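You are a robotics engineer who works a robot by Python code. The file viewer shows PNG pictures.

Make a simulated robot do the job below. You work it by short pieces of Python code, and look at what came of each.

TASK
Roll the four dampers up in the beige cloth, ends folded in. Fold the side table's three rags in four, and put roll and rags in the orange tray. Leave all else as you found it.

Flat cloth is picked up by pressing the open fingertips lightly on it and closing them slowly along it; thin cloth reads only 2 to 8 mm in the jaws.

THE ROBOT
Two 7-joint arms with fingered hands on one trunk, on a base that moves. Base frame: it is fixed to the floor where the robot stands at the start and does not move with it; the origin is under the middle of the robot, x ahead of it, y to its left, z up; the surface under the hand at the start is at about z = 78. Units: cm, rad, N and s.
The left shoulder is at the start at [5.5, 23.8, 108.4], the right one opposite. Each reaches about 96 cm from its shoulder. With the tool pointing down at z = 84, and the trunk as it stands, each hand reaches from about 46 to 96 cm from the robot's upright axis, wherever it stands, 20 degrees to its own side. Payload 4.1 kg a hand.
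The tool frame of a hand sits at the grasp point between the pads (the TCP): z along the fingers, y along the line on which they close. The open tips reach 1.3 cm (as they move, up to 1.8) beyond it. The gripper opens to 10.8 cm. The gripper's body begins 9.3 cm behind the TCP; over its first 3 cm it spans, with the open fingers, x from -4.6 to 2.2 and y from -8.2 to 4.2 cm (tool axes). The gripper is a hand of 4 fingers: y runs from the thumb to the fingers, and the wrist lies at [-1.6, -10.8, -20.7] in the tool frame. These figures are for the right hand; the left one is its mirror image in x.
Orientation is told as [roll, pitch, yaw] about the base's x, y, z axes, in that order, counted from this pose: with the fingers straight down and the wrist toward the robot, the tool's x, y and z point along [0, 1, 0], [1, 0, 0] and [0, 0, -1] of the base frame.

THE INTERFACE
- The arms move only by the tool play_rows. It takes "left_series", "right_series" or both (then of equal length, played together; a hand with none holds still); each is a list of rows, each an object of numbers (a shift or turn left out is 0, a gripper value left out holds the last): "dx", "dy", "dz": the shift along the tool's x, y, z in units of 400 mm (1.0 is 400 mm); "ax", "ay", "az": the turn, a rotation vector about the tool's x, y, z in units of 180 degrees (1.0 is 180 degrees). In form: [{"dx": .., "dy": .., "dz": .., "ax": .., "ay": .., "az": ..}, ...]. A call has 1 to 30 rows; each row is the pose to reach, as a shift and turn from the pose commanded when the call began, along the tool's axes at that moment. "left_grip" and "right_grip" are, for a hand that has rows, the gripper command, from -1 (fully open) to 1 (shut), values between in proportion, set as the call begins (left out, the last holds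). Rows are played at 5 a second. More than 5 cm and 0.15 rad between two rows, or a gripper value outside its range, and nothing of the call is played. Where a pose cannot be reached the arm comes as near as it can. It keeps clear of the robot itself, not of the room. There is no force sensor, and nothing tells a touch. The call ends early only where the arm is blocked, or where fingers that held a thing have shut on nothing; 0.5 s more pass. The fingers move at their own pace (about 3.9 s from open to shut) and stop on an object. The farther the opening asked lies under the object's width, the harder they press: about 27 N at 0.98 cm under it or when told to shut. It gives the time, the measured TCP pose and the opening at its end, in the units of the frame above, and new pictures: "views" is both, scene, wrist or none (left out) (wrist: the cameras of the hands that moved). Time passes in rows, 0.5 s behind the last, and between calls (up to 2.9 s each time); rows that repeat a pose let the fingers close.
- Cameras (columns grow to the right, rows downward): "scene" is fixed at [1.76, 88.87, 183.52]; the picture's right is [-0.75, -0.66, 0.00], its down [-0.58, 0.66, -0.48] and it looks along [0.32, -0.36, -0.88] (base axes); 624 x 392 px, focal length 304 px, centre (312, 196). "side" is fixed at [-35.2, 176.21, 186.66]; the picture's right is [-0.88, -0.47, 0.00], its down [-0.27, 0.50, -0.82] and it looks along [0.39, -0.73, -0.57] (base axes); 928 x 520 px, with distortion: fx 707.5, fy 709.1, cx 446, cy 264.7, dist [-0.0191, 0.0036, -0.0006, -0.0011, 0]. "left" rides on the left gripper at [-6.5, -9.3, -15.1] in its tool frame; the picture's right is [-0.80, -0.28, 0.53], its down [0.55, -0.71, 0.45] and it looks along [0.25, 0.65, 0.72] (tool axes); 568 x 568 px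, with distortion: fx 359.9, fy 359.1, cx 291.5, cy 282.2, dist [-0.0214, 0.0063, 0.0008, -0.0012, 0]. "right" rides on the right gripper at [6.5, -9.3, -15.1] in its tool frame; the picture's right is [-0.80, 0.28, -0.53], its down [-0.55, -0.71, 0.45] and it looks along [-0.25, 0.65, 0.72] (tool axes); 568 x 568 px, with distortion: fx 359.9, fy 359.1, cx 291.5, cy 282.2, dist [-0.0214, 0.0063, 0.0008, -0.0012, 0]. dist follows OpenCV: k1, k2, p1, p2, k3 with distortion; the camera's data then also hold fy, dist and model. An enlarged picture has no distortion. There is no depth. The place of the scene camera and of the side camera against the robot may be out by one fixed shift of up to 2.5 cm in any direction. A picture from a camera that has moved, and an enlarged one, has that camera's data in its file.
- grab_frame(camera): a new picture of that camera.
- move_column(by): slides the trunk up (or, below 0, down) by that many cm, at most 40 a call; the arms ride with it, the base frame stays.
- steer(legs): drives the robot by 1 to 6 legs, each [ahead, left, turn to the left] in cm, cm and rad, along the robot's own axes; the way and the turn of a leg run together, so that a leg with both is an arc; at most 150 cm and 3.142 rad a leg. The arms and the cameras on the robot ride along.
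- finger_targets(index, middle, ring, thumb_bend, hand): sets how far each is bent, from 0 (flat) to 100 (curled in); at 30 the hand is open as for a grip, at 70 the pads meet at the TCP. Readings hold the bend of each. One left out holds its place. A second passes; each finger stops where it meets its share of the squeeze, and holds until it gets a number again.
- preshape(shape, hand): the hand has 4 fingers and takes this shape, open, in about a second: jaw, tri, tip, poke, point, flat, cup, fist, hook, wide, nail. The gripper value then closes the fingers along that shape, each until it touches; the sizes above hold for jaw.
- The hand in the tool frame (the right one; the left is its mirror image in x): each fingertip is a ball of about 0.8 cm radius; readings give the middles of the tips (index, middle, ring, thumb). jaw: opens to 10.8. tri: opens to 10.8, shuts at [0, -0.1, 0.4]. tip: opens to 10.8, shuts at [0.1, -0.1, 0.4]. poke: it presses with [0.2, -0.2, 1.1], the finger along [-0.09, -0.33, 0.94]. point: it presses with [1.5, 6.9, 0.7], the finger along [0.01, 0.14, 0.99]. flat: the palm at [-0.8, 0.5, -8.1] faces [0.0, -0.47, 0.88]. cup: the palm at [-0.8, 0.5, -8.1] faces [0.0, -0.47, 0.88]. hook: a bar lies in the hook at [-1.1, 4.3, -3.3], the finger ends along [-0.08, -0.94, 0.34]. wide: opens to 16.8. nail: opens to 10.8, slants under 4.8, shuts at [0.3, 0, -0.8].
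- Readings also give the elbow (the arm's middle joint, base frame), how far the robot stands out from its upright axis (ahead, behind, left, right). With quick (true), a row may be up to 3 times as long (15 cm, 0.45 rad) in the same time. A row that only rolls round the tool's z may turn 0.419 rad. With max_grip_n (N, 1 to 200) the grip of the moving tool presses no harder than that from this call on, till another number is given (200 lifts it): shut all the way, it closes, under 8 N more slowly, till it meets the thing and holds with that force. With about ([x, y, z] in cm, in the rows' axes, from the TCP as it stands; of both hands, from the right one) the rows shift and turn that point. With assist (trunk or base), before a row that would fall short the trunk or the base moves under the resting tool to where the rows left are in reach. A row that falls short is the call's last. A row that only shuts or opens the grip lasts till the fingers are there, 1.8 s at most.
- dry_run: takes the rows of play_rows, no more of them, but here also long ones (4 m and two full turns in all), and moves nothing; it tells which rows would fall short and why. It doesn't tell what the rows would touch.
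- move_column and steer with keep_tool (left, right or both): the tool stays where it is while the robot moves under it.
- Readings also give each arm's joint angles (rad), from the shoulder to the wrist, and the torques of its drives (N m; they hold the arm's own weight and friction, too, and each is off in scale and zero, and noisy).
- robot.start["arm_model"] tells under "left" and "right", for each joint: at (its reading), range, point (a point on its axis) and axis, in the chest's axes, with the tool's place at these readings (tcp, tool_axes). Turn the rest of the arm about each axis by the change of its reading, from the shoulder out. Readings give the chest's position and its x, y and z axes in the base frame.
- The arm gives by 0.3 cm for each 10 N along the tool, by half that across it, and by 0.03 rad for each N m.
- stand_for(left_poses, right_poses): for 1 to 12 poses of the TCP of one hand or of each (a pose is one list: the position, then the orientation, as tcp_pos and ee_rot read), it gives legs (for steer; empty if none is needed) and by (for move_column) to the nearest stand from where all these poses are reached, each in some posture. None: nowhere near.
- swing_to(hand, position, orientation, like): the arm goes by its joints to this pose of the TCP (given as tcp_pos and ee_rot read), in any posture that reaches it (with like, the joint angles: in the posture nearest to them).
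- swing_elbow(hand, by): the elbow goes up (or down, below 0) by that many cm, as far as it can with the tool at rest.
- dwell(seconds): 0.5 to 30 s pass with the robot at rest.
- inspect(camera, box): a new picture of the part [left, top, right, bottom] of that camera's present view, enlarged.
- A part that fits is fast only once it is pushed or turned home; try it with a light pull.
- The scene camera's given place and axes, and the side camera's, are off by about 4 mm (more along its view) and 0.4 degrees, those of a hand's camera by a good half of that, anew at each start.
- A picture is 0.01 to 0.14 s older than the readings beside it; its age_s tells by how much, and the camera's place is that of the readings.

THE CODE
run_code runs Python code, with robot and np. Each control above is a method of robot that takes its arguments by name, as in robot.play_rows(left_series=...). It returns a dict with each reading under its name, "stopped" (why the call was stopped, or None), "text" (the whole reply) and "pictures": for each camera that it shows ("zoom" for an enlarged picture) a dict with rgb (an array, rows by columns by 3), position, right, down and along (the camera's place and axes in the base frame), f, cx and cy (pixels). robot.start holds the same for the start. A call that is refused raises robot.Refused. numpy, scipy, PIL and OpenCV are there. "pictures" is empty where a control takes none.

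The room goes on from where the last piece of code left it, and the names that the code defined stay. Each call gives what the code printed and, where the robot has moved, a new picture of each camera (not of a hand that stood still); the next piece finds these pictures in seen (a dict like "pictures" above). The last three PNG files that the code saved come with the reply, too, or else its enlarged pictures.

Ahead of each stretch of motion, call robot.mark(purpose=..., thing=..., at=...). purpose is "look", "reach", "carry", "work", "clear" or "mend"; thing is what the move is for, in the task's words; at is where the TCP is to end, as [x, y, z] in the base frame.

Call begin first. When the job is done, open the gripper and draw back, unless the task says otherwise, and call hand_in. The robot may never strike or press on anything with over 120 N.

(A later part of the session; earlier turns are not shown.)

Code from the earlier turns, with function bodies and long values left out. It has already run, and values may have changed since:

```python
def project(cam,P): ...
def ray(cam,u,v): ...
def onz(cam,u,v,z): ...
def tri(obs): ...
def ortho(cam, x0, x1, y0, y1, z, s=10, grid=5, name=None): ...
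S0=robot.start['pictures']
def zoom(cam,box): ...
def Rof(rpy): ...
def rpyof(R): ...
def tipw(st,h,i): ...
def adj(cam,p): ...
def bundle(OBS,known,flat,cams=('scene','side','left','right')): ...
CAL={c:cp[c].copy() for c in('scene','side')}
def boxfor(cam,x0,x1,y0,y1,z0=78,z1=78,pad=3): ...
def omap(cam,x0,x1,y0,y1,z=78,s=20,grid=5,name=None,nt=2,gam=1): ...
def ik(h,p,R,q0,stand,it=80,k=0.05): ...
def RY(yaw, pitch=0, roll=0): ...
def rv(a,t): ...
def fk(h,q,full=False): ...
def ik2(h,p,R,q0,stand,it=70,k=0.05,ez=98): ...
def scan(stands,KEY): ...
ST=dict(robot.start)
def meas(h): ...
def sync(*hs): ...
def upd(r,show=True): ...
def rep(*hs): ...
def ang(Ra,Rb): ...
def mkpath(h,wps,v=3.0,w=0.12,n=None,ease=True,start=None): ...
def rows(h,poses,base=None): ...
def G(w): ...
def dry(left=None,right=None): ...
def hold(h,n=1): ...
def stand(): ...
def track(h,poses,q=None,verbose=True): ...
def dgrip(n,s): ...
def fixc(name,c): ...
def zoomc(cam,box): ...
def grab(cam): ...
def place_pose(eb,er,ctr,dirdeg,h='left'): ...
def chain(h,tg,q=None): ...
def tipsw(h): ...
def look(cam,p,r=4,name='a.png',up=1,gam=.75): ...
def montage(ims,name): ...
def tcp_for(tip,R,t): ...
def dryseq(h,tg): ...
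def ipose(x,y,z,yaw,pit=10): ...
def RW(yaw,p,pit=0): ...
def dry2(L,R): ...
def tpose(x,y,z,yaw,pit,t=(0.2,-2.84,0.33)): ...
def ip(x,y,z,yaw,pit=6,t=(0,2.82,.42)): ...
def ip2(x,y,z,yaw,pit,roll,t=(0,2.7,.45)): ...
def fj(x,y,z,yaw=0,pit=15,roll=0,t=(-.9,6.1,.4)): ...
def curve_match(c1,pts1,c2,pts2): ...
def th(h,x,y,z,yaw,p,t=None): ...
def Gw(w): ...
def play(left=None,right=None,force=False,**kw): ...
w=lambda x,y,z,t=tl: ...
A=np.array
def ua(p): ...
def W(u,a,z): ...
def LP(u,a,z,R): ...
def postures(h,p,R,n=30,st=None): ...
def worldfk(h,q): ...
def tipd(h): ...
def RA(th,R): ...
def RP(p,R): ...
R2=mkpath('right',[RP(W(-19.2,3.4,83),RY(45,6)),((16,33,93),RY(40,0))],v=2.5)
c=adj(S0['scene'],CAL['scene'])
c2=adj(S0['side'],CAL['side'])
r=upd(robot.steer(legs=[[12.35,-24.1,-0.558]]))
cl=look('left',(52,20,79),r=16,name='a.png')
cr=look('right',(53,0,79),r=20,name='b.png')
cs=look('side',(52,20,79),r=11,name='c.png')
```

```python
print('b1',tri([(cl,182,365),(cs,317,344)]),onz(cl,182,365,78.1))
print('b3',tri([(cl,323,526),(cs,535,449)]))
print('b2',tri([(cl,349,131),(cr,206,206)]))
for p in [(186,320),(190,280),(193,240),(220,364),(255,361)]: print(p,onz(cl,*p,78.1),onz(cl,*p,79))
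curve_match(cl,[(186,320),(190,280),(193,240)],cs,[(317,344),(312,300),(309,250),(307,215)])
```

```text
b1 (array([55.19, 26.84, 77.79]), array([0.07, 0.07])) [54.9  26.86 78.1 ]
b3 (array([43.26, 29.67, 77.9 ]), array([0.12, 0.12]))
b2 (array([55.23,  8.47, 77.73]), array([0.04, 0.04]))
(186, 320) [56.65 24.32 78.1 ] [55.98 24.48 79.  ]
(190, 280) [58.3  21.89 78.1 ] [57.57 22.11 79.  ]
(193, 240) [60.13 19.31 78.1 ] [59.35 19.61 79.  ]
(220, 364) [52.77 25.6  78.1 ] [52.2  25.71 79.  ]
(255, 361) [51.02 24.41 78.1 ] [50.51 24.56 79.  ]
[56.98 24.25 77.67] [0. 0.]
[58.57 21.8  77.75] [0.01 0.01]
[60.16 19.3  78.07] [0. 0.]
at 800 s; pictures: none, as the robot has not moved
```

```python
Rb=RY(-56,-1,0)
pinB=A([55.9,22.5,78.65])
robot.mark(purpose='reach',thing='blue rag',at=list(pinB))
L=mkpath('left',[(pinB+[-2,1.8,7],RY(-50,-1)),(pinB+[0,0,2],Rb),(pinB,Rb)],v=2.4)
r=play(L,None,lw=4.2)
rep('left');print(tipsw('left'))
cl=look('left',(55,23,78),r=7,name='a.png')
cs=look('side',(55,23,79),r=6,name='b.png')
```

```text
left [55.98 22.49 79.35] cmd [55.9  22.5  78.65] rpy [  0.23  -0.97 -55.81] w 4.33 elb [25.3, 49.8, 115.4] 
   tips [[0.0, 2.77, 0.41], [0.9, -0.44, -5.11], [2.73, -0.74, -5.9], [0.19, -3.04, 0.34]] 
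   q [1.19, 0.742, -1.571, 1.45, 1.485, -0.454, -0.119] tq [16.15, 4.6, 2.49, -0.3, -0.56, -0.28, -0.17]
[array([57.54, 20.19, 78.99]), array([54.43, 25.11, 78.96])]
at 802 s; pictures: scene, left, side, a.png, b.png
```

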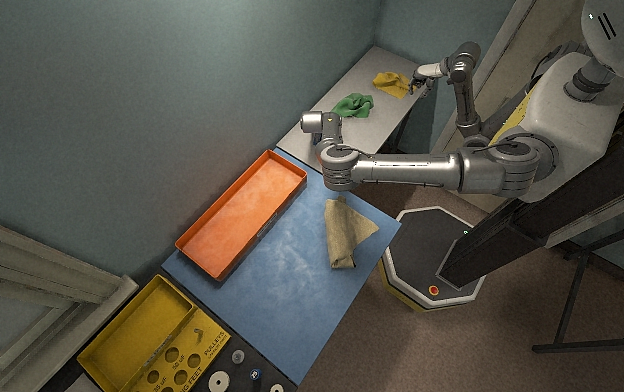

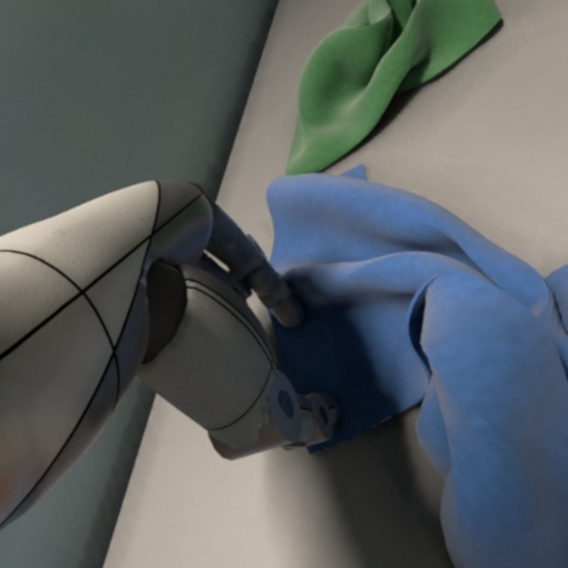

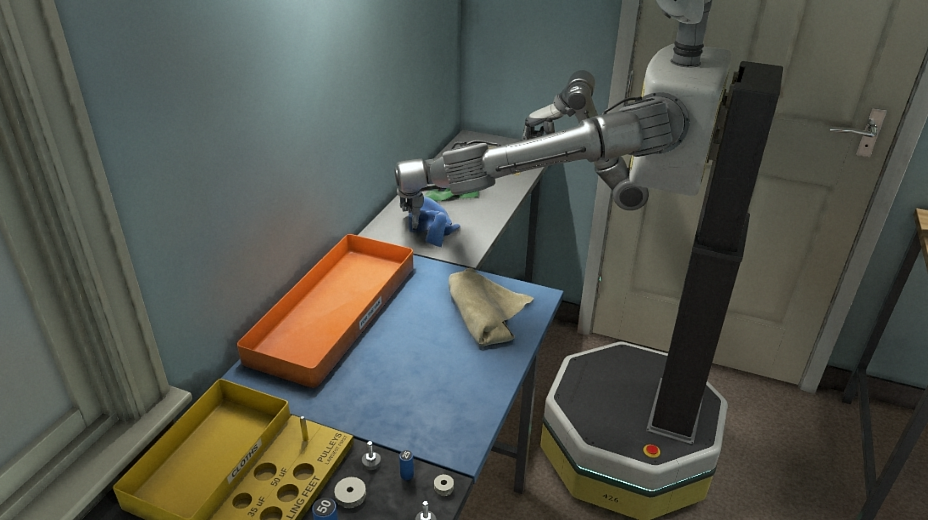

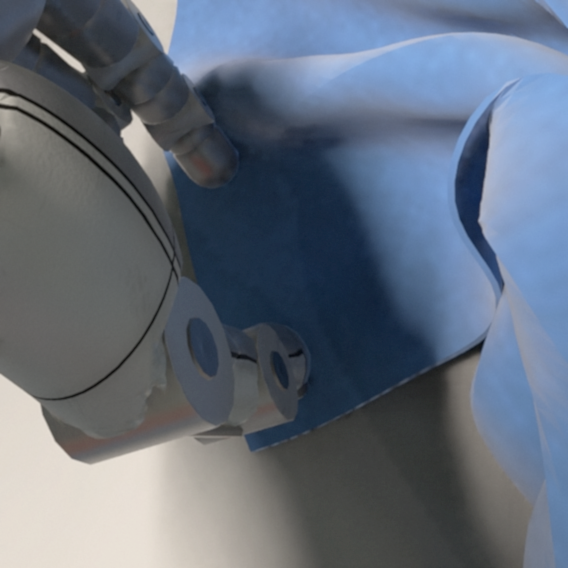

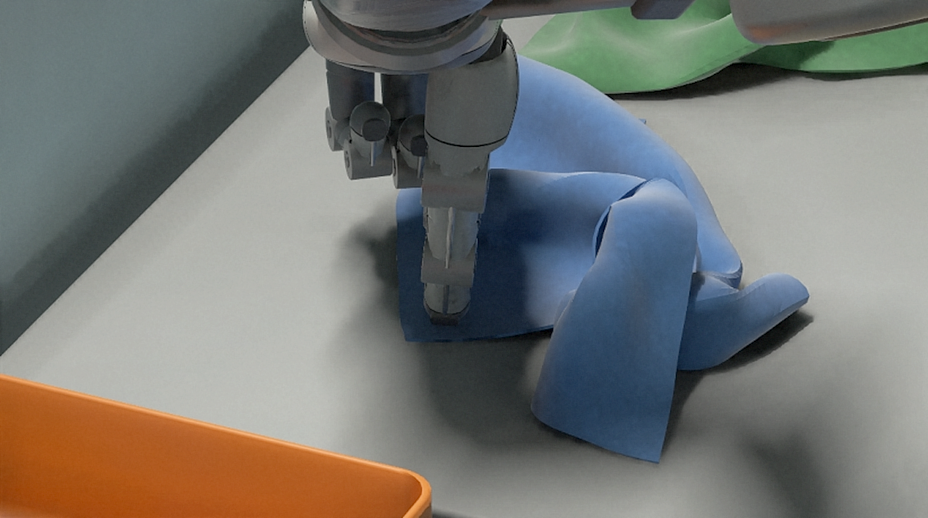

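```python
pinB=A([55.9,22.5,79.0])
r=play([(pinB,Rb)]*13,None,left_grip=1,max_grip_n=7)
rep('left');print(tipsw('left'),tipd('left'))
cl=look('left',(55,23,78),r=7,name='a.png')
cs=look('side',(55,23,79),r=6,name='b.png')
```

```text
left [55.98 22.54 79.42] cmd [55.9 22.5 79. ] rpy [  0.11  -0.97 -55.81] w 0.0 elb [25.3, 49.9, 115.5] 
   tips [[-0.23, 0.47, 0.36], [0.94, -0.35, -6.1], [2.66, -0.61, -6.88], [0.03, -1.22, 0.52]] 
   q [1.19, 0.745, -1.569, 1.456, 1.485, -0.454, -0.117] tq [19.57, 6.01, 4.07, -0.15, -0.61, 0.02, -0.07]
[array([56.06, 22.02, 79.07]), array([55.33, 23.56, 78.88])] 1.72
at 805 s; pictures: scene, left, side, a.png, b.png
```

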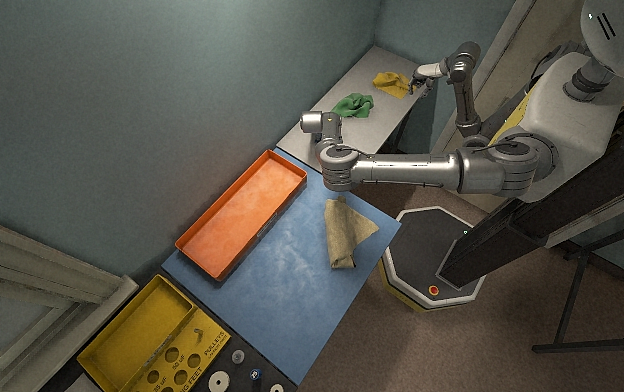

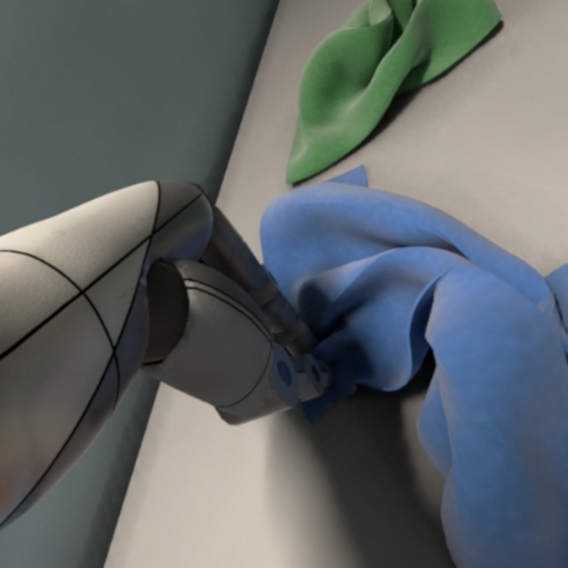

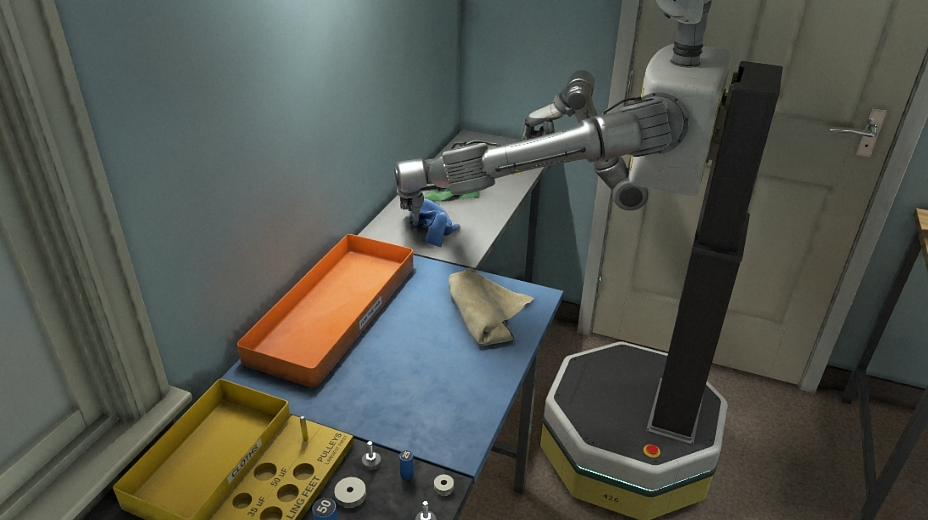

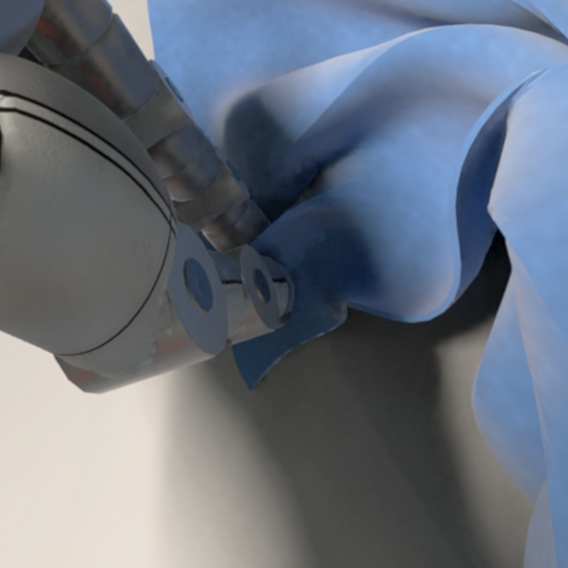

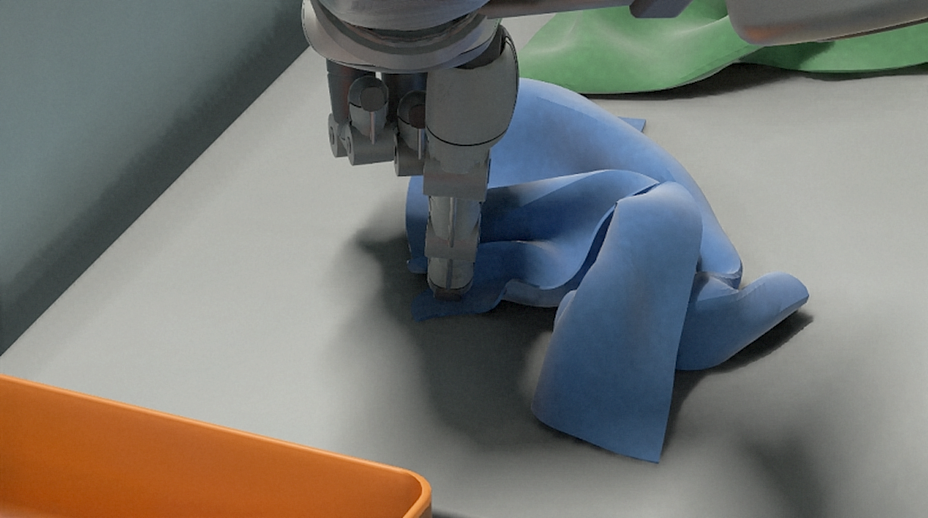

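```python
robot.mark(purpose='work',thing='blue rag',at=[46,24,113])
L=mkpath('left',[(pinB+[0,0,3],Rb),((52,23,95),RY(-42)),((46,24,113),RY(-15))],v=2.2)
Rr=mkpath('right',[((42,-3,95),RY(10,0,45))],n=len(L))
r=play(L,Rr,max_grip_n=16)
rep();print(tipd('left'))
cr=look('right',(47,22,98),r=19,name='a.png')
cs=look('side',(47,22,97),r=19,name='b.png')
cl=look('left',(47,22,95),r=14,name='c.png')
```

```text
left [ 45.89  24.08 113.05] cmd [ 46.  24. 113.] rpy [ -0.29   0.   -15.13] w 0.0 elb [18.3, 58.3, 133.6] 
   tips [[-0.23, 0.47, 0.36], [0.81, -0.24, -6.27], [2.73, -0.53, -7.13], [-0.01, -1.27, 0.32]] 
   q [1.566, 1.176, -1.346, 2.236, 1.162, -1.157, 1.203] tq [19.71, 4.64, 7.69, -2.8, -1.78, 0.39, -0.08]
right [41.96 -2.89 95.02] cmd [42. -3. 95.] rpy [44.92  0.   10.08] w 2.73 elb [7.4, -24.0, 87.1] 
   tips [[-0.01, 2.08, 0.36], [-0.87, -0.41, -5.13], [-2.74, -0.82, -6.04], [-0.06, -2.13, 0.31]] 
   q [0.223, 0.225, -0.03, 2.262, 0.791, -1.539, 0.696] tq [12.97, 4.2, 4.53, 8.56, -0.21, 0.99, -0.37]
1.75
at 810 s; pictures: scene, right, left, side, a.png, b.png, c.png
```

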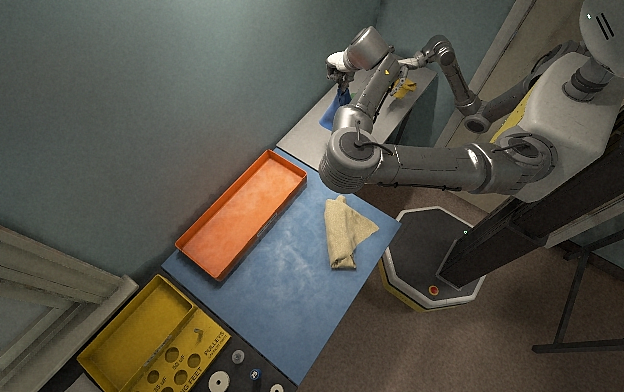

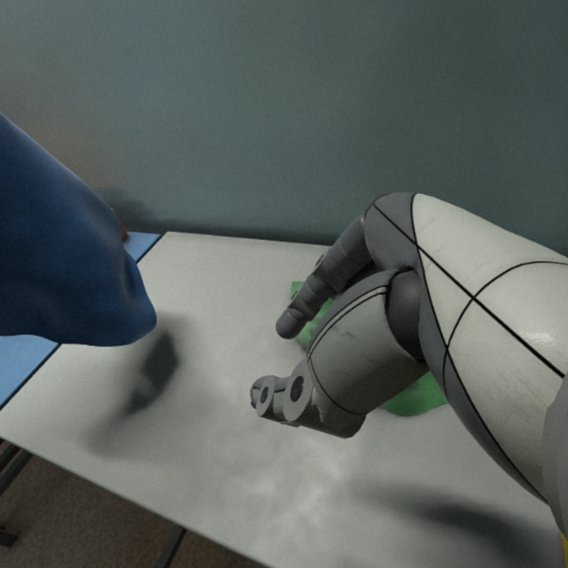

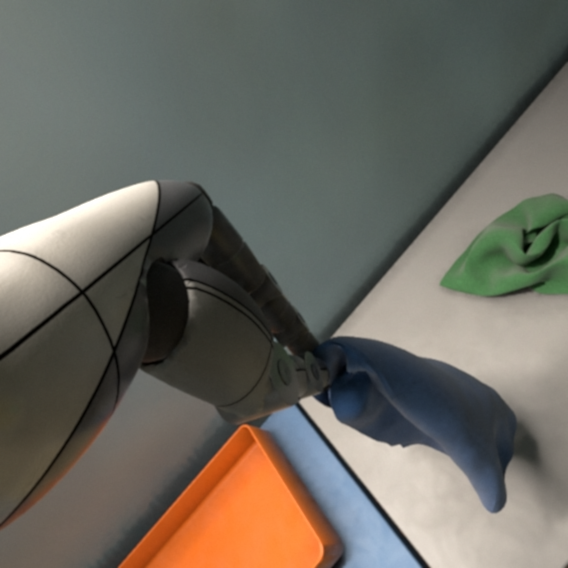

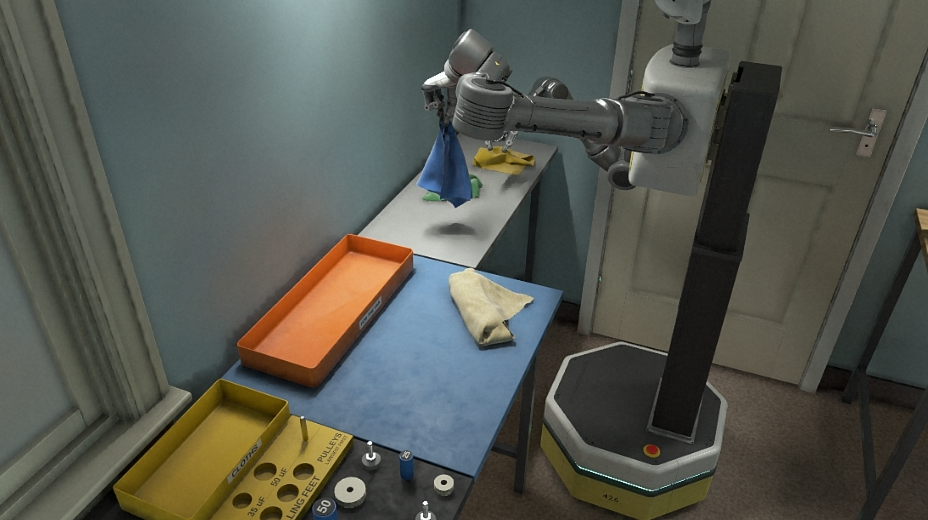

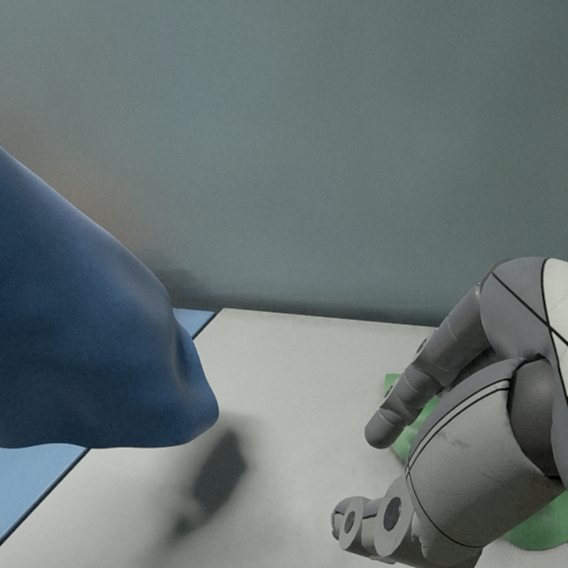

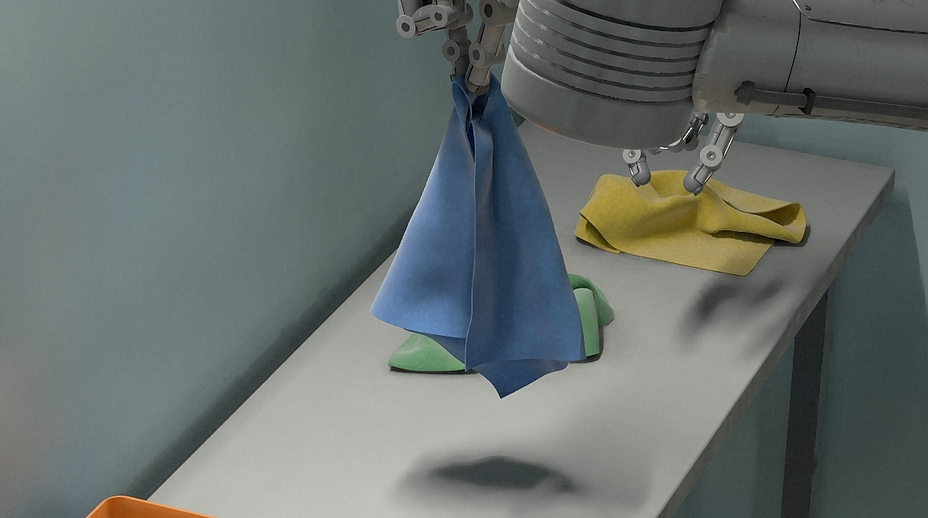

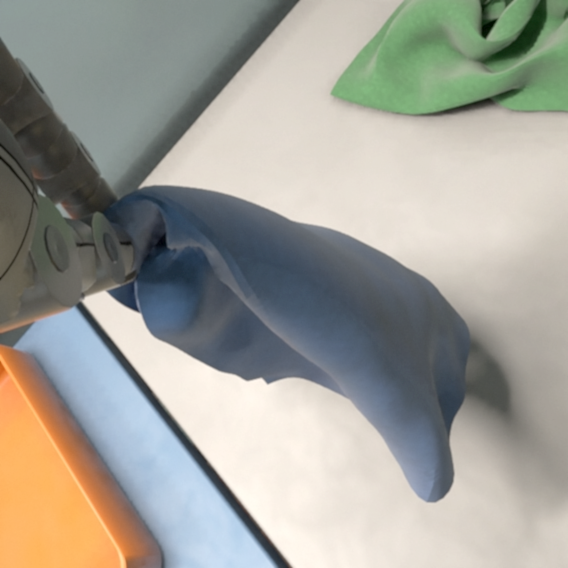

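```python
cs=look('side',(46,24,91),r=8,name='a.png')
cS=look('scene',(46,24,94),r=12,name='b.png',up=2)
cl=look('left',(46,25,92),r=9,name='c.png',gam=.55)
```

```text
at 813 s; pictures: a.png, b.png, c.png
```

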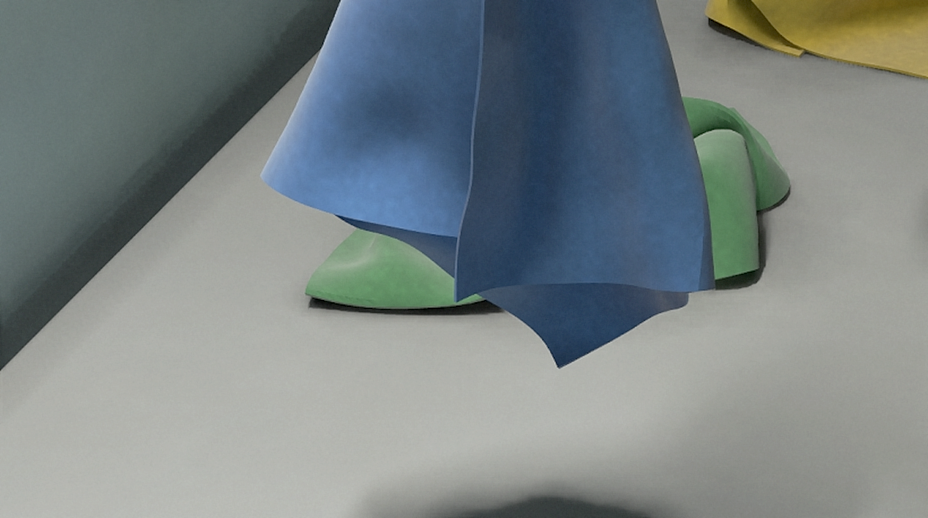

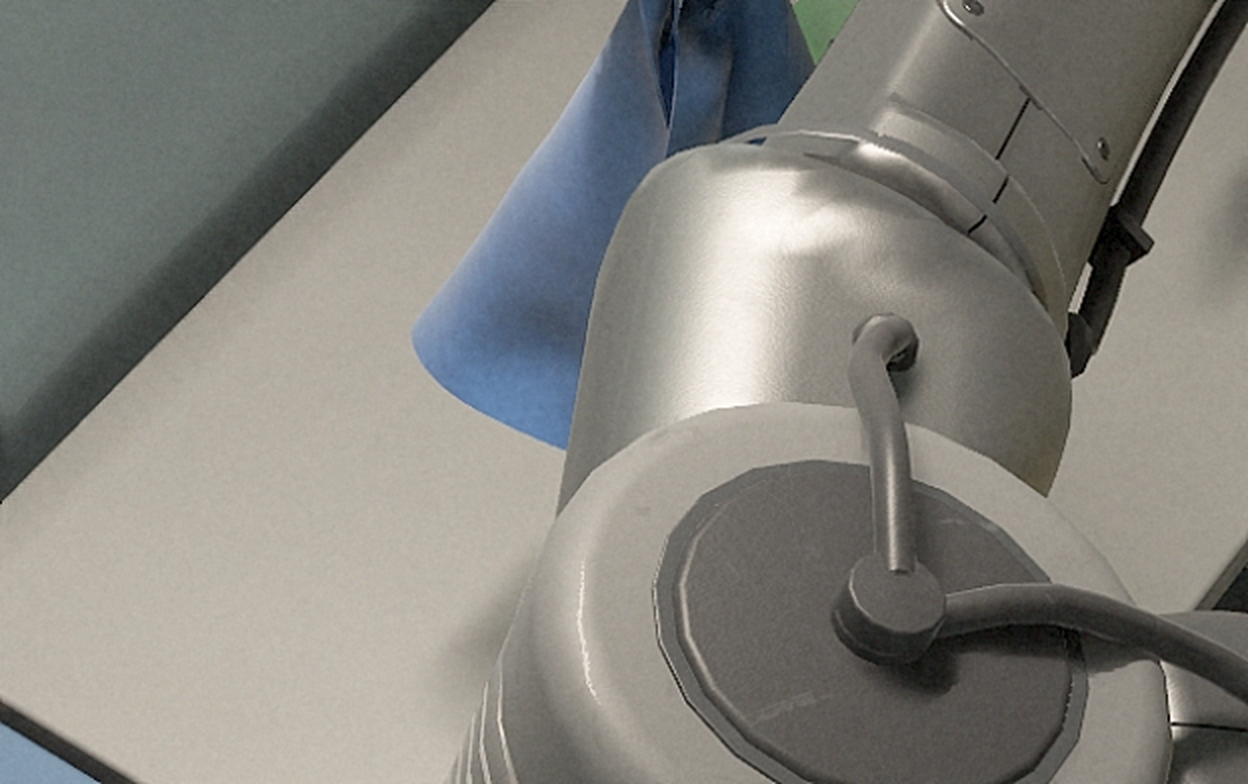

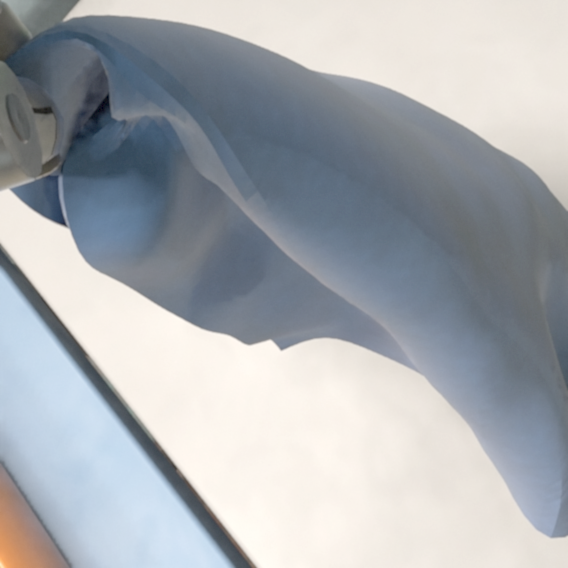

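```python
print('lapel corner',tri([(cs,456,302),(cl,282,350)]))
print('near fold',tri([(cs,712,290),(cl,556,536)]))
print('far fold',tri([(cs,261,177),(cS,413/2,340/2)]))
curve_match(cs,[(457,260),(463,215),(471,170),(478,90),(484,10)],cl,[(282,350),(272,340),(250,345),(205,328),(150,295),(100,270),(75,250),(62,210),(62,175)])
curve_match(cs,[(490,290),(530,284),(590,283),(650,287)],cl,[(282,350),(300,340),(335,337),(370,348),(412,370)])
print('tips',tipsw('left'))
cr2=grab('right')
print('bottom',[onz(cs,560,367,z) for z in (84,86,88)])
```

```text
lapel corner (array([45.  , 26.62, 90.88]), array([0.1, 0.1]))
near fold (array([36.91, 23.8 , 92.17]), array([0.09, 0.09]))
far fold (array([52.81, 26.37, 93.6 ]), array([0.05, 0.05]))
[45.04 26.66 92.55] [0.01 0.01]
[44.77 26.69 94.35] [0.03 0.03]
[44.57 26.55 96.05] [0. 0.]
[44.4  26.42 99.03] [0.03 0.03]
[ 44.3   26.15 101.87] [0.01 0.01]
[44.42 25.45 90.96] [0. 0.]
[43.4  24.49 91.01] [0.01 0.01]
[41.76 23.74 91.18] [0.27 0.27]
[40.75 23.36 91.39] [1.28 1.28]
tips [array([ 46.28,  23.73, 112.69]), array([ 44.66,  24.4 , 112.73])]
bottom [array([45.45, 18.21, 84.  ]), array([43.85, 21.3 , 86.  ]), array([42.25, 24.39, 88.  ])]
at 813 s; pictures: none, as the robot has not moved
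```

```python
pL0,RL0=meas('left')
lap_t=RL0.T@(A([45.0,26.62,90.88])-pL0); lap2_t=RL0.T@(A([44.42,25.45,90.96])-pL0)
pL=A([43,20,112.5]);RL=RY(-115)
lap=pL+RL@lap_t; print('pred',lap,pL+RL@lap2_t)
Rg=RY(25,0,55)
tr_=A([0.05,-.1,.45])
L=mkpath('left',[(pL,RL)],w=.09)
Rr=mkpath('right',[RP(lap+[0,0,1]-Rg[:,2]*9,Rg)],n=len(L))
print(len(L),dry2(L,Rr))
robot.mark(purpose='reach',thing='second corner of the blue rag',at=list(lap))
r=play(L,Rr,rw=2.6)
rep();print(tipd('left'))
```

```text
pred [45.76 20.39 90.34] [44.7  21.17 90.41]
24 every row is in reach
left [ 42.94  20.05 112.52] cmd [ 43.   20.  112.5] rpy [  -0.11   -0.29 -114.88] w 0.0 elb [24.1, 53.0, 129.6] 
   tips [[-0.23, 0.47, 0.36], [0.81, -0.24, -6.27], [2.73, -0.53, -7.13], [-0.01, -1.27, 0.32]] 
   q [1.478, 0.944, -1.051, 1.724, 2.243, -1.396, -0.962] tq [22.8, 5.33, 8.26, -1.27, -0.31, 0.42, 0.08]
right [49.05 13.47 96.76] cmd [49.13 13.39 96.72] rpy [54.83 -0.23 24.98] w 2.73 elb [18.5, -20.5, 92.3] 
   tips [[-0.01, 2.08, 0.36], [-0.87, -0.41, -5.13], [-2.74, -0.82, -6.04], [-0.06, -2.13, 0.31]] 
   q [0.543, 0.22, -0.279, 1.829, 1.011, -1.258, 0.686] tq [19.24, 2.95, 5.81, 9.08, -0.12, 0.99, -0.26]
1.75
at 818 s; pictures: scene, right, left, side
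```

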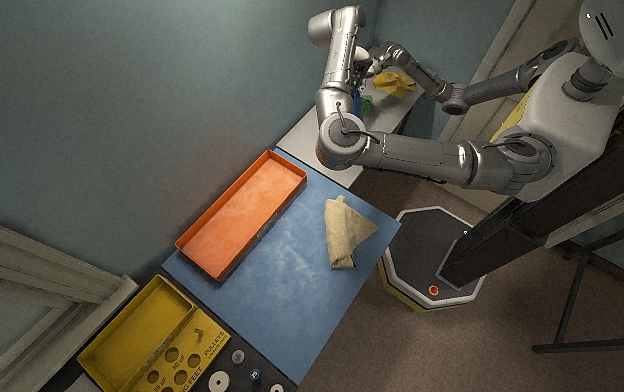

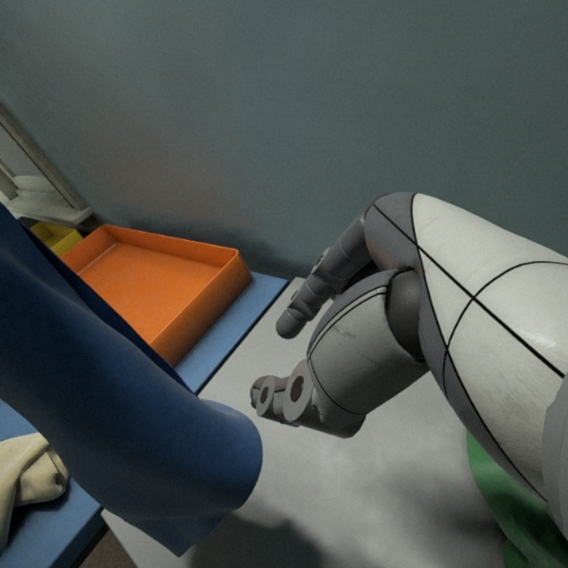

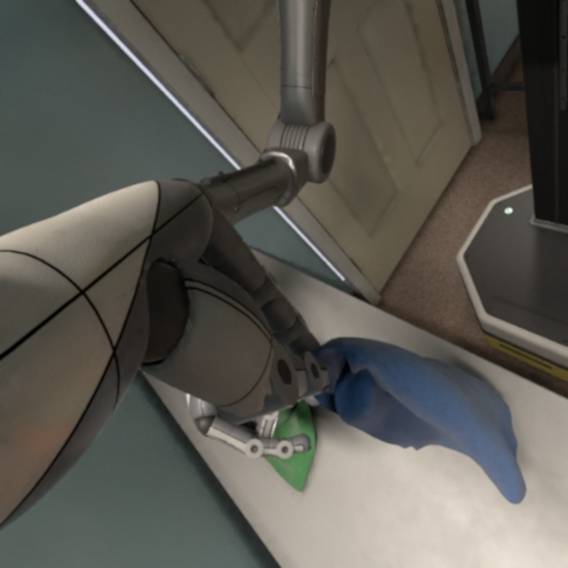

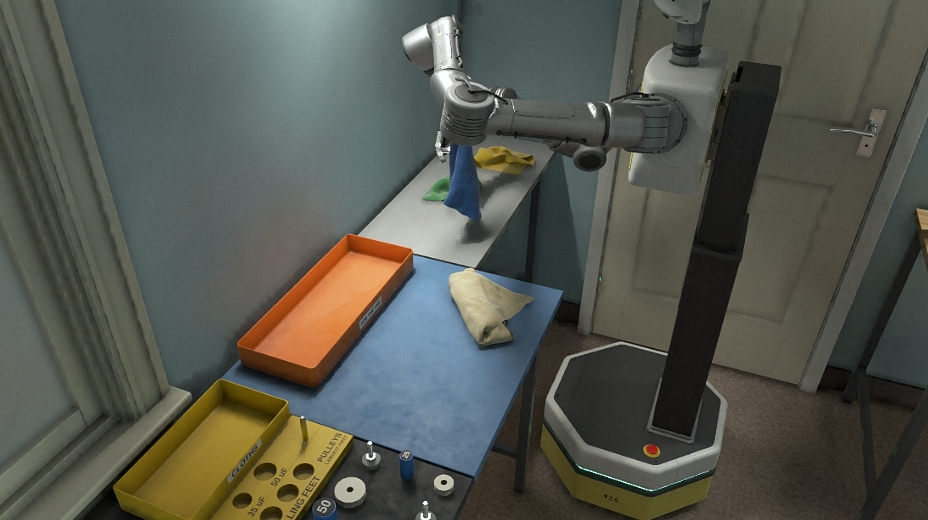

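```python
cr=look('right',lap,r=8,name='a.png',gam=.55)
cl=look('left',lap,r=8,name='b.png',gam=.55)
cs=look('side',lap+[0,0,5],r=16,name='c.png')
print(project(cr,lap)[0],project(cl,lap)[0])
```

```text
[286.26 283.84] [283.23 282.06]
at 818 s; pictures: a.png, b.png, c.png
```

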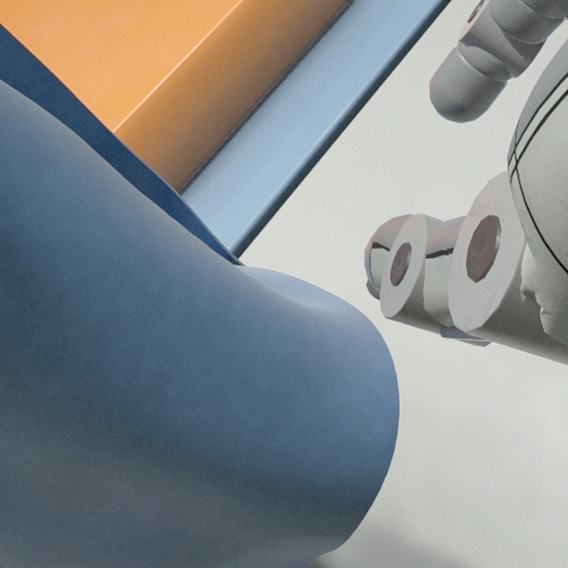

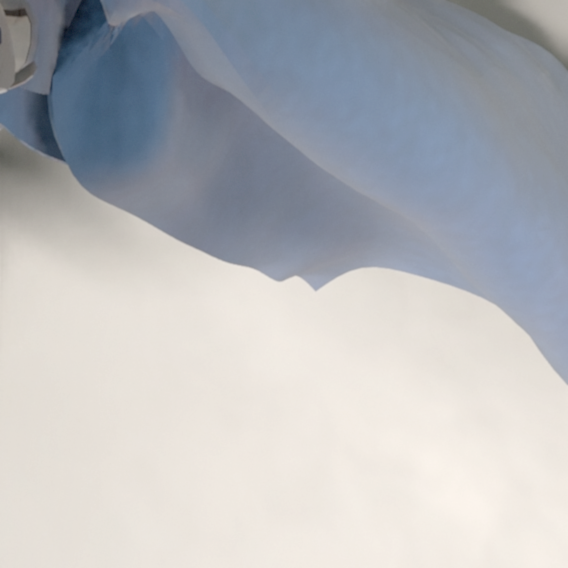

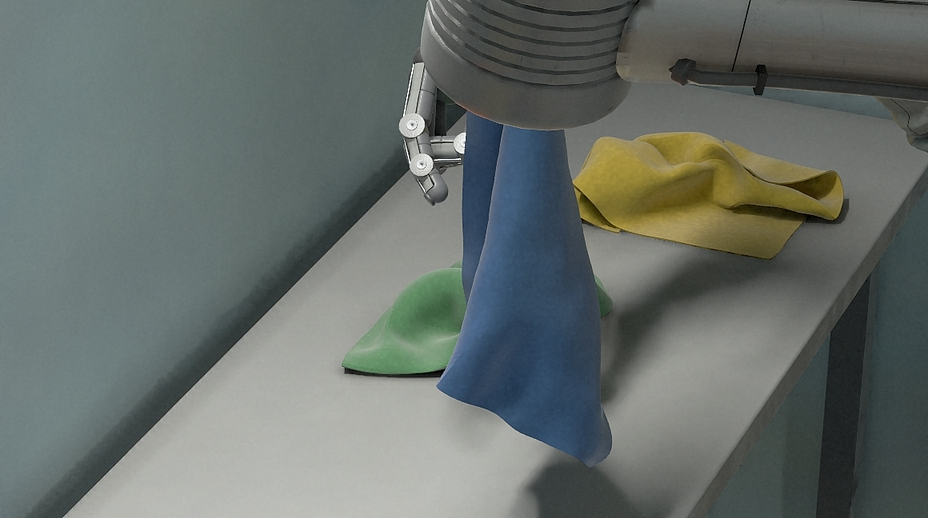

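```python
cr=look('right',lap,r=8,name='a.png',gam=.55)
cl=look('left',lap+[0,-3,0],r=11,name='b.png',gam=.55)
cs=look('side',lap+[0,0,5],r=16,name=None)
cS=look('scene',lap+[0,0,3],r=14,name='c.png',up=2)
```

```text
at 818 s; pictures: a.png, b.png, c.png
```

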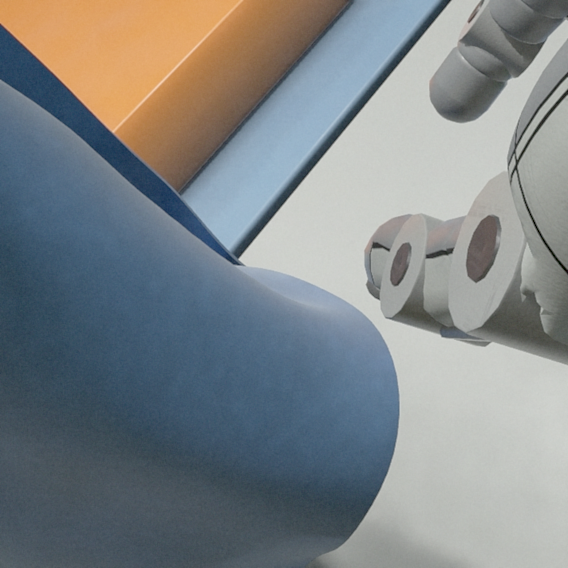

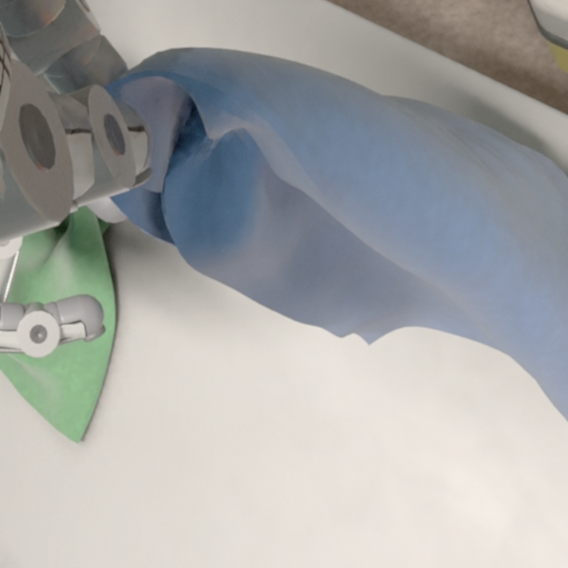

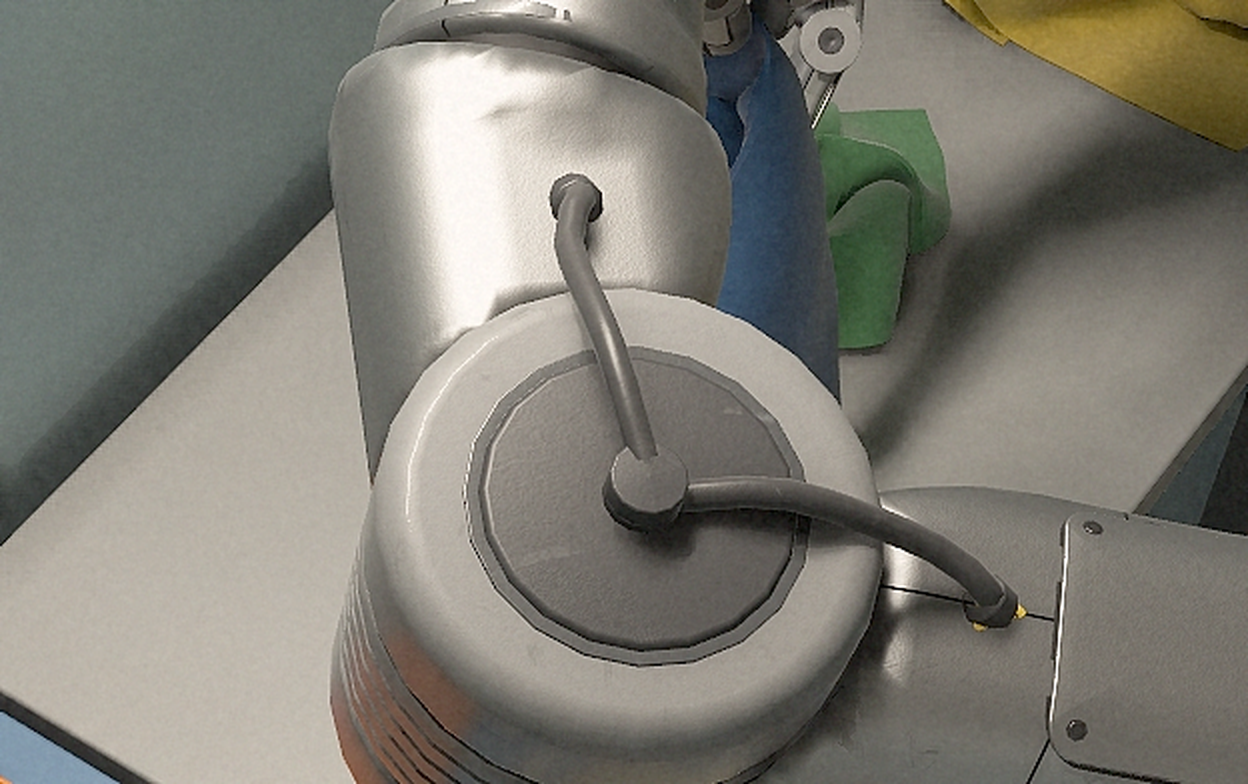

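```python
print('corner',onz(cl,370,345,90.4))
for p in [(385,333),(410,326),(450,333),(500,351)]: print('bottom edge',onz(cl,*p,90.55))
curve_match(cr,[(243,265),(220,243),(180,194),(125,145),(60,85)],cl,[(370,345),(357,334),(342,337),(315,326),(280,314),(235,290),(190,267),(175,245),(162,205)])
for p in [(245,266),(290,275),(350,305),(390,355),(399,410),(380,490),(340,545)]:
    print(p,[onz(cr,*p,z) for z in (91.5,93)])
```

```text
corner [45.3  21.25 90.4 ]
bottom edge [44.6  21.46 90.55]
bottom edge [43.82 21.98 90.55]
bottom edge [43.11 23.11 90.55]
bottom edge [42.5  24.61 90.55]
[45.29 20.94 91.58] [0.01 0.01]
[45.29 21.14 92.6 ] [0.01 0.01]
[45.42 21.12 94.83] [0.01 0.01]
[45.32 21.31 96.99] [0.01 0.01]
[45.22 21.63 99.23] [0.01 0.01]
(245, 266) [array([45.33, 20.94, 91.5 ]), array([45.25, 19.41, 93.  ])]
(290, 275) [array([45.91, 19.43, 91.5 ]), array([45.79, 18.02, 93.  ])]
(350, 305) [array([46.28, 17.16, 91.5 ]), array([46.13, 15.93, 93.  ])]
(390, 355) [array([45.98, 15.23, 91.5 ]), array([45.85, 14.15, 93.  ])]
(399, 410) [array([45.19, 14.09, 91.5 ]), array([45.13, 13.1 , 93.  ])]
(380, 490) [array([43.75, 13.23, 91.5 ]), array([43.8 , 12.31, 93.  ])]
(340, 545) [array([42.47, 13.2 , 91.5 ]), array([42.62, 12.28, 93.  ])]
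at 818 s; pictures: none, as the robot has not moved
```

```python
pL=A([42,20,112.5]);RL=RY(-143)
Rg=RY(50,0,65)
lap=A([44.6,20.1,91.6])
L=mkpath('left',[(pL,RL)],n=9)
Rr=mkpath('right',[RP(lap-Rg[:,2]*4.5,Rg)],n=9)
print(dry2(L,Rr))
r=play(L,Rr)
rep();print(tipd('left'),tipsw('right'))
```

```text
every row is in reach
left [ 42.    20.12 112.54] cmd [ 42.   20.  112.5] rpy [  -0.23   -0.17 -142.67] w 0.0 elb [26.7, 49.0, 129.1] 
   tips [[-0.23, 0.47, 0.36], [0.81, -0.24, -6.27], [2.73, -0.53, -7.13], [-0.01, -1.27, 0.32]] 
   q [1.508, 0.822, -1.035, 1.588, 2.321, -1.703, -1.344] tq [23.74, 6.47, 7.33, -0.39, -0.1, 0.23, 0.04]
right [48.06 17.38 93.71] cmd [48.12 17.28 93.65] rpy [65.09  0.11 50.19] w 2.73 elb [24.6, -18.0, 97.5] 
   tips [[-0.01, 2.08, 0.36], [-0.87, -0.41, -5.13], [-2.74, -0.82, -6.04], [-0.06, -2.13, 0.31]] 
   q [0.754, 0.209, -0.307, 1.325, 1.567, -1.361, 0.211] tq [23.39, 3.49, 6.59, 8.78, 0.71, 0.45, -0.42]
1.75 [array([49.14, 19.18, 93.55]), array([46.5 , 15.91, 93.53])]
at 821 s; pictures: scene, right, left, side
```

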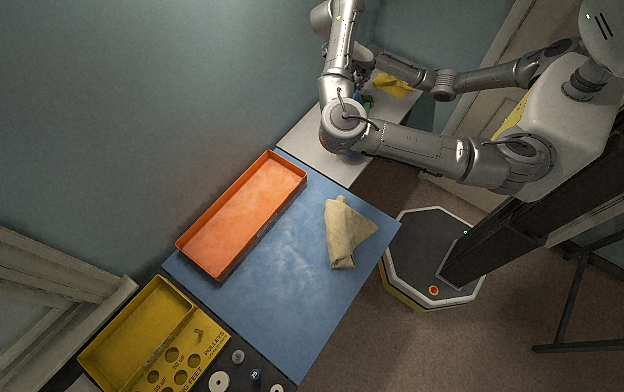

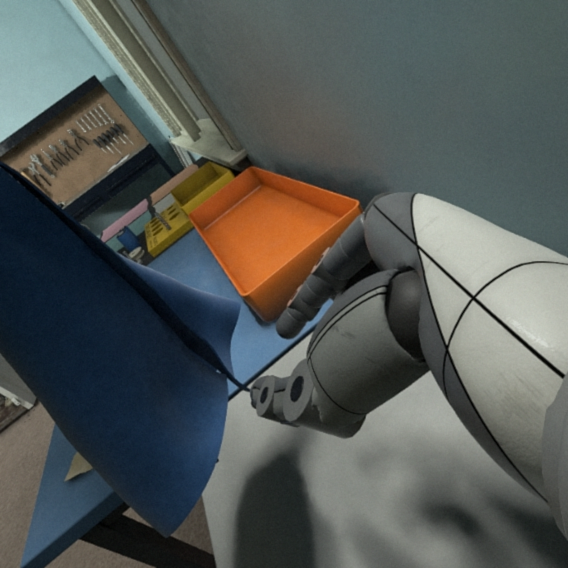

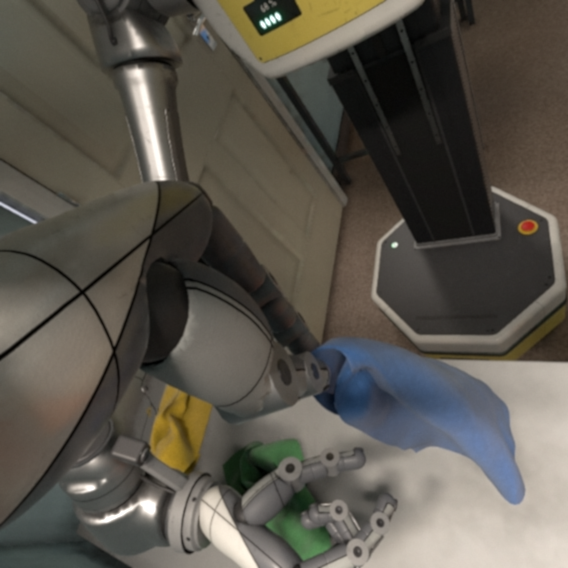

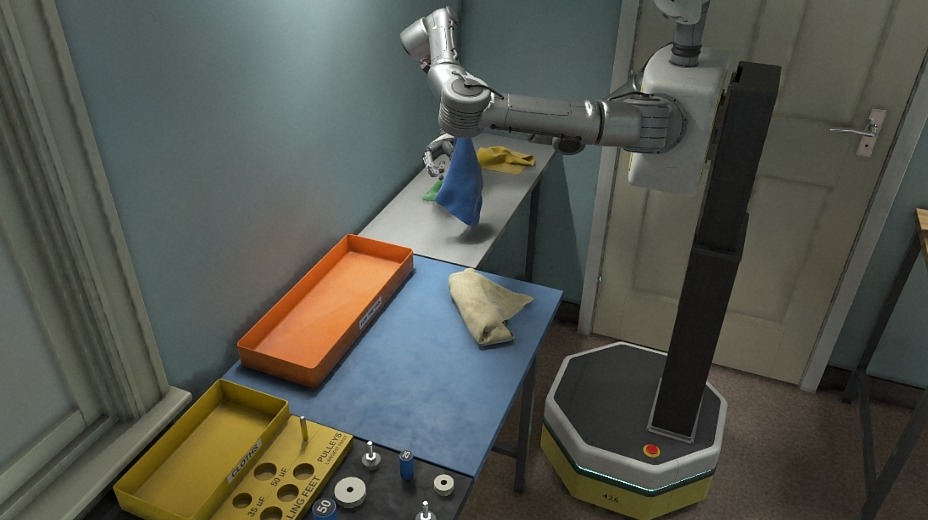

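```python
cr=look('right',lap,r=6,name='a.png',gam=.55)
cl=look('left',lap+[0,-1,0],r=8,name='b.png',gam=.55)
cs=look('side',lap+[0,0,2],r=9,name='c.png')
```

```text
at 821 s; pictures: a.png, b.png, c.png
```

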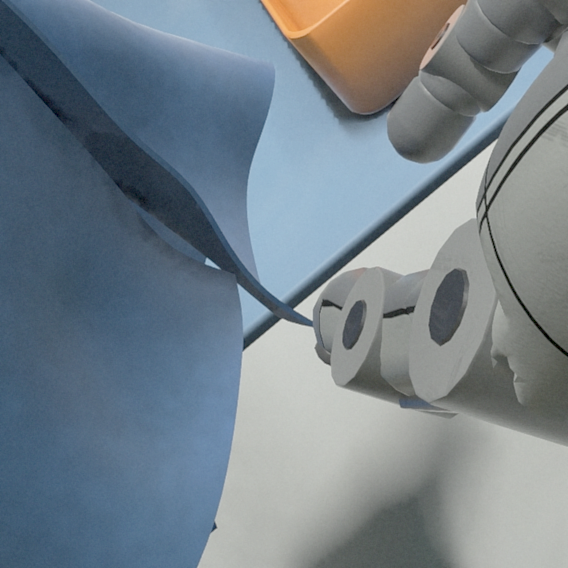

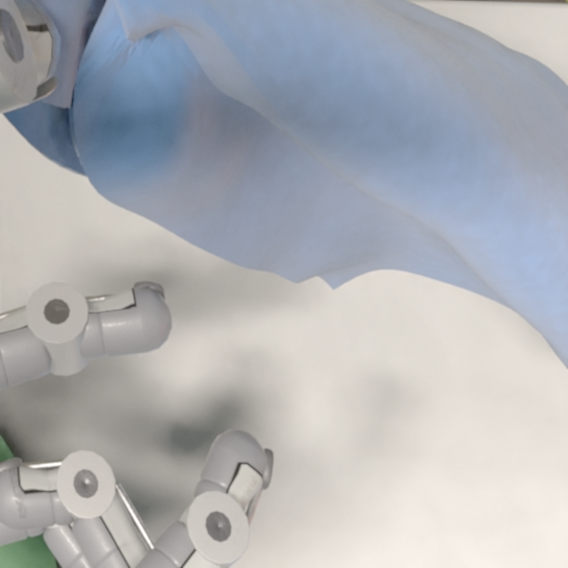

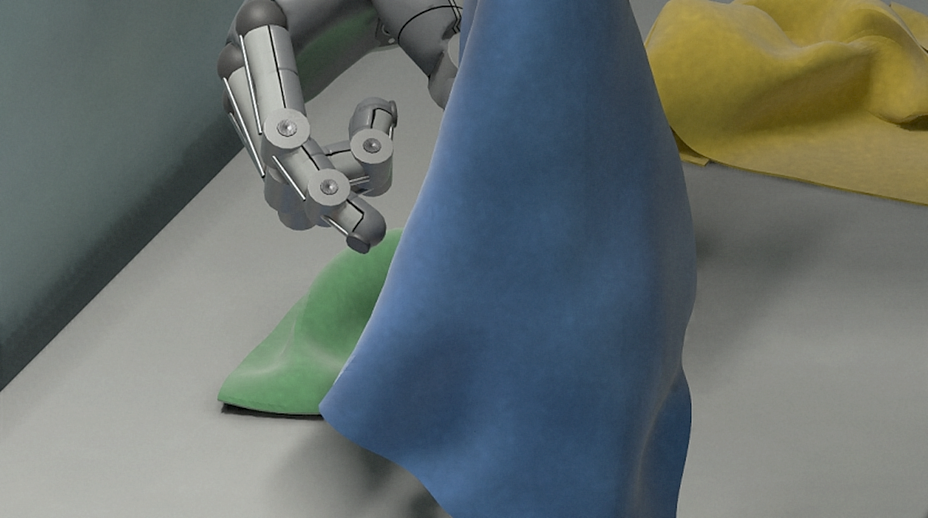

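```python
cnr,res=tri([(cr,316,323),(cl,333,290)]);print(cnr,res)
curve_match(cr,[(285,306),(245,272),(215,232),(185,183)],cl,[(333,290),(318,276),(298,283),(270,273),(235,264),(180,238),(110,200)])
for p in [(350,277),(385,269),(430,277),(480,296)]: print('bottom edge',onz(cl,*p,cnr[2]+.15))
print('b2?',[onz(cr,236,273,z) for z in (91,92,92.5,93)])
print('far flap bottom',[onz(cr,243,370,z) for z in (92,93)],[onz(cr,225,490,z) for z in (92,93)])
```

```text
[44.41 20.11 90.17] [0.02 0.02]
[44.26 20.08 91.11] [0. 0.]
[44.49 19.37 93.06] [0. 0.]
[44.53 19.76 94.  ] [0. 0.]
[44.55 20.59 94.82] [0. 0.]
bottom edge [43.92 20.57 90.32]
bottom edge [43.48 21.5  90.32]
bottom edge [43.39 22.71 90.32]
bottom edge [43.56 24.02 90.32]
b2? [array([43.26, 22.16, 91.  ]), array([43.76, 20.87, 92.  ]), array([44.01, 20.23, 92.5 ]), array([44.27, 19.59, 93.  ])]
far flap bottom [array([43.44, 18.26, 92.  ]), array([43.97, 17.17, 93.  ])] [array([42.62, 16.03, 92.  ]), array([43.2 , 15.09, 93.  ])]
at 821 s; pictures: none, as the robot has not moved
```

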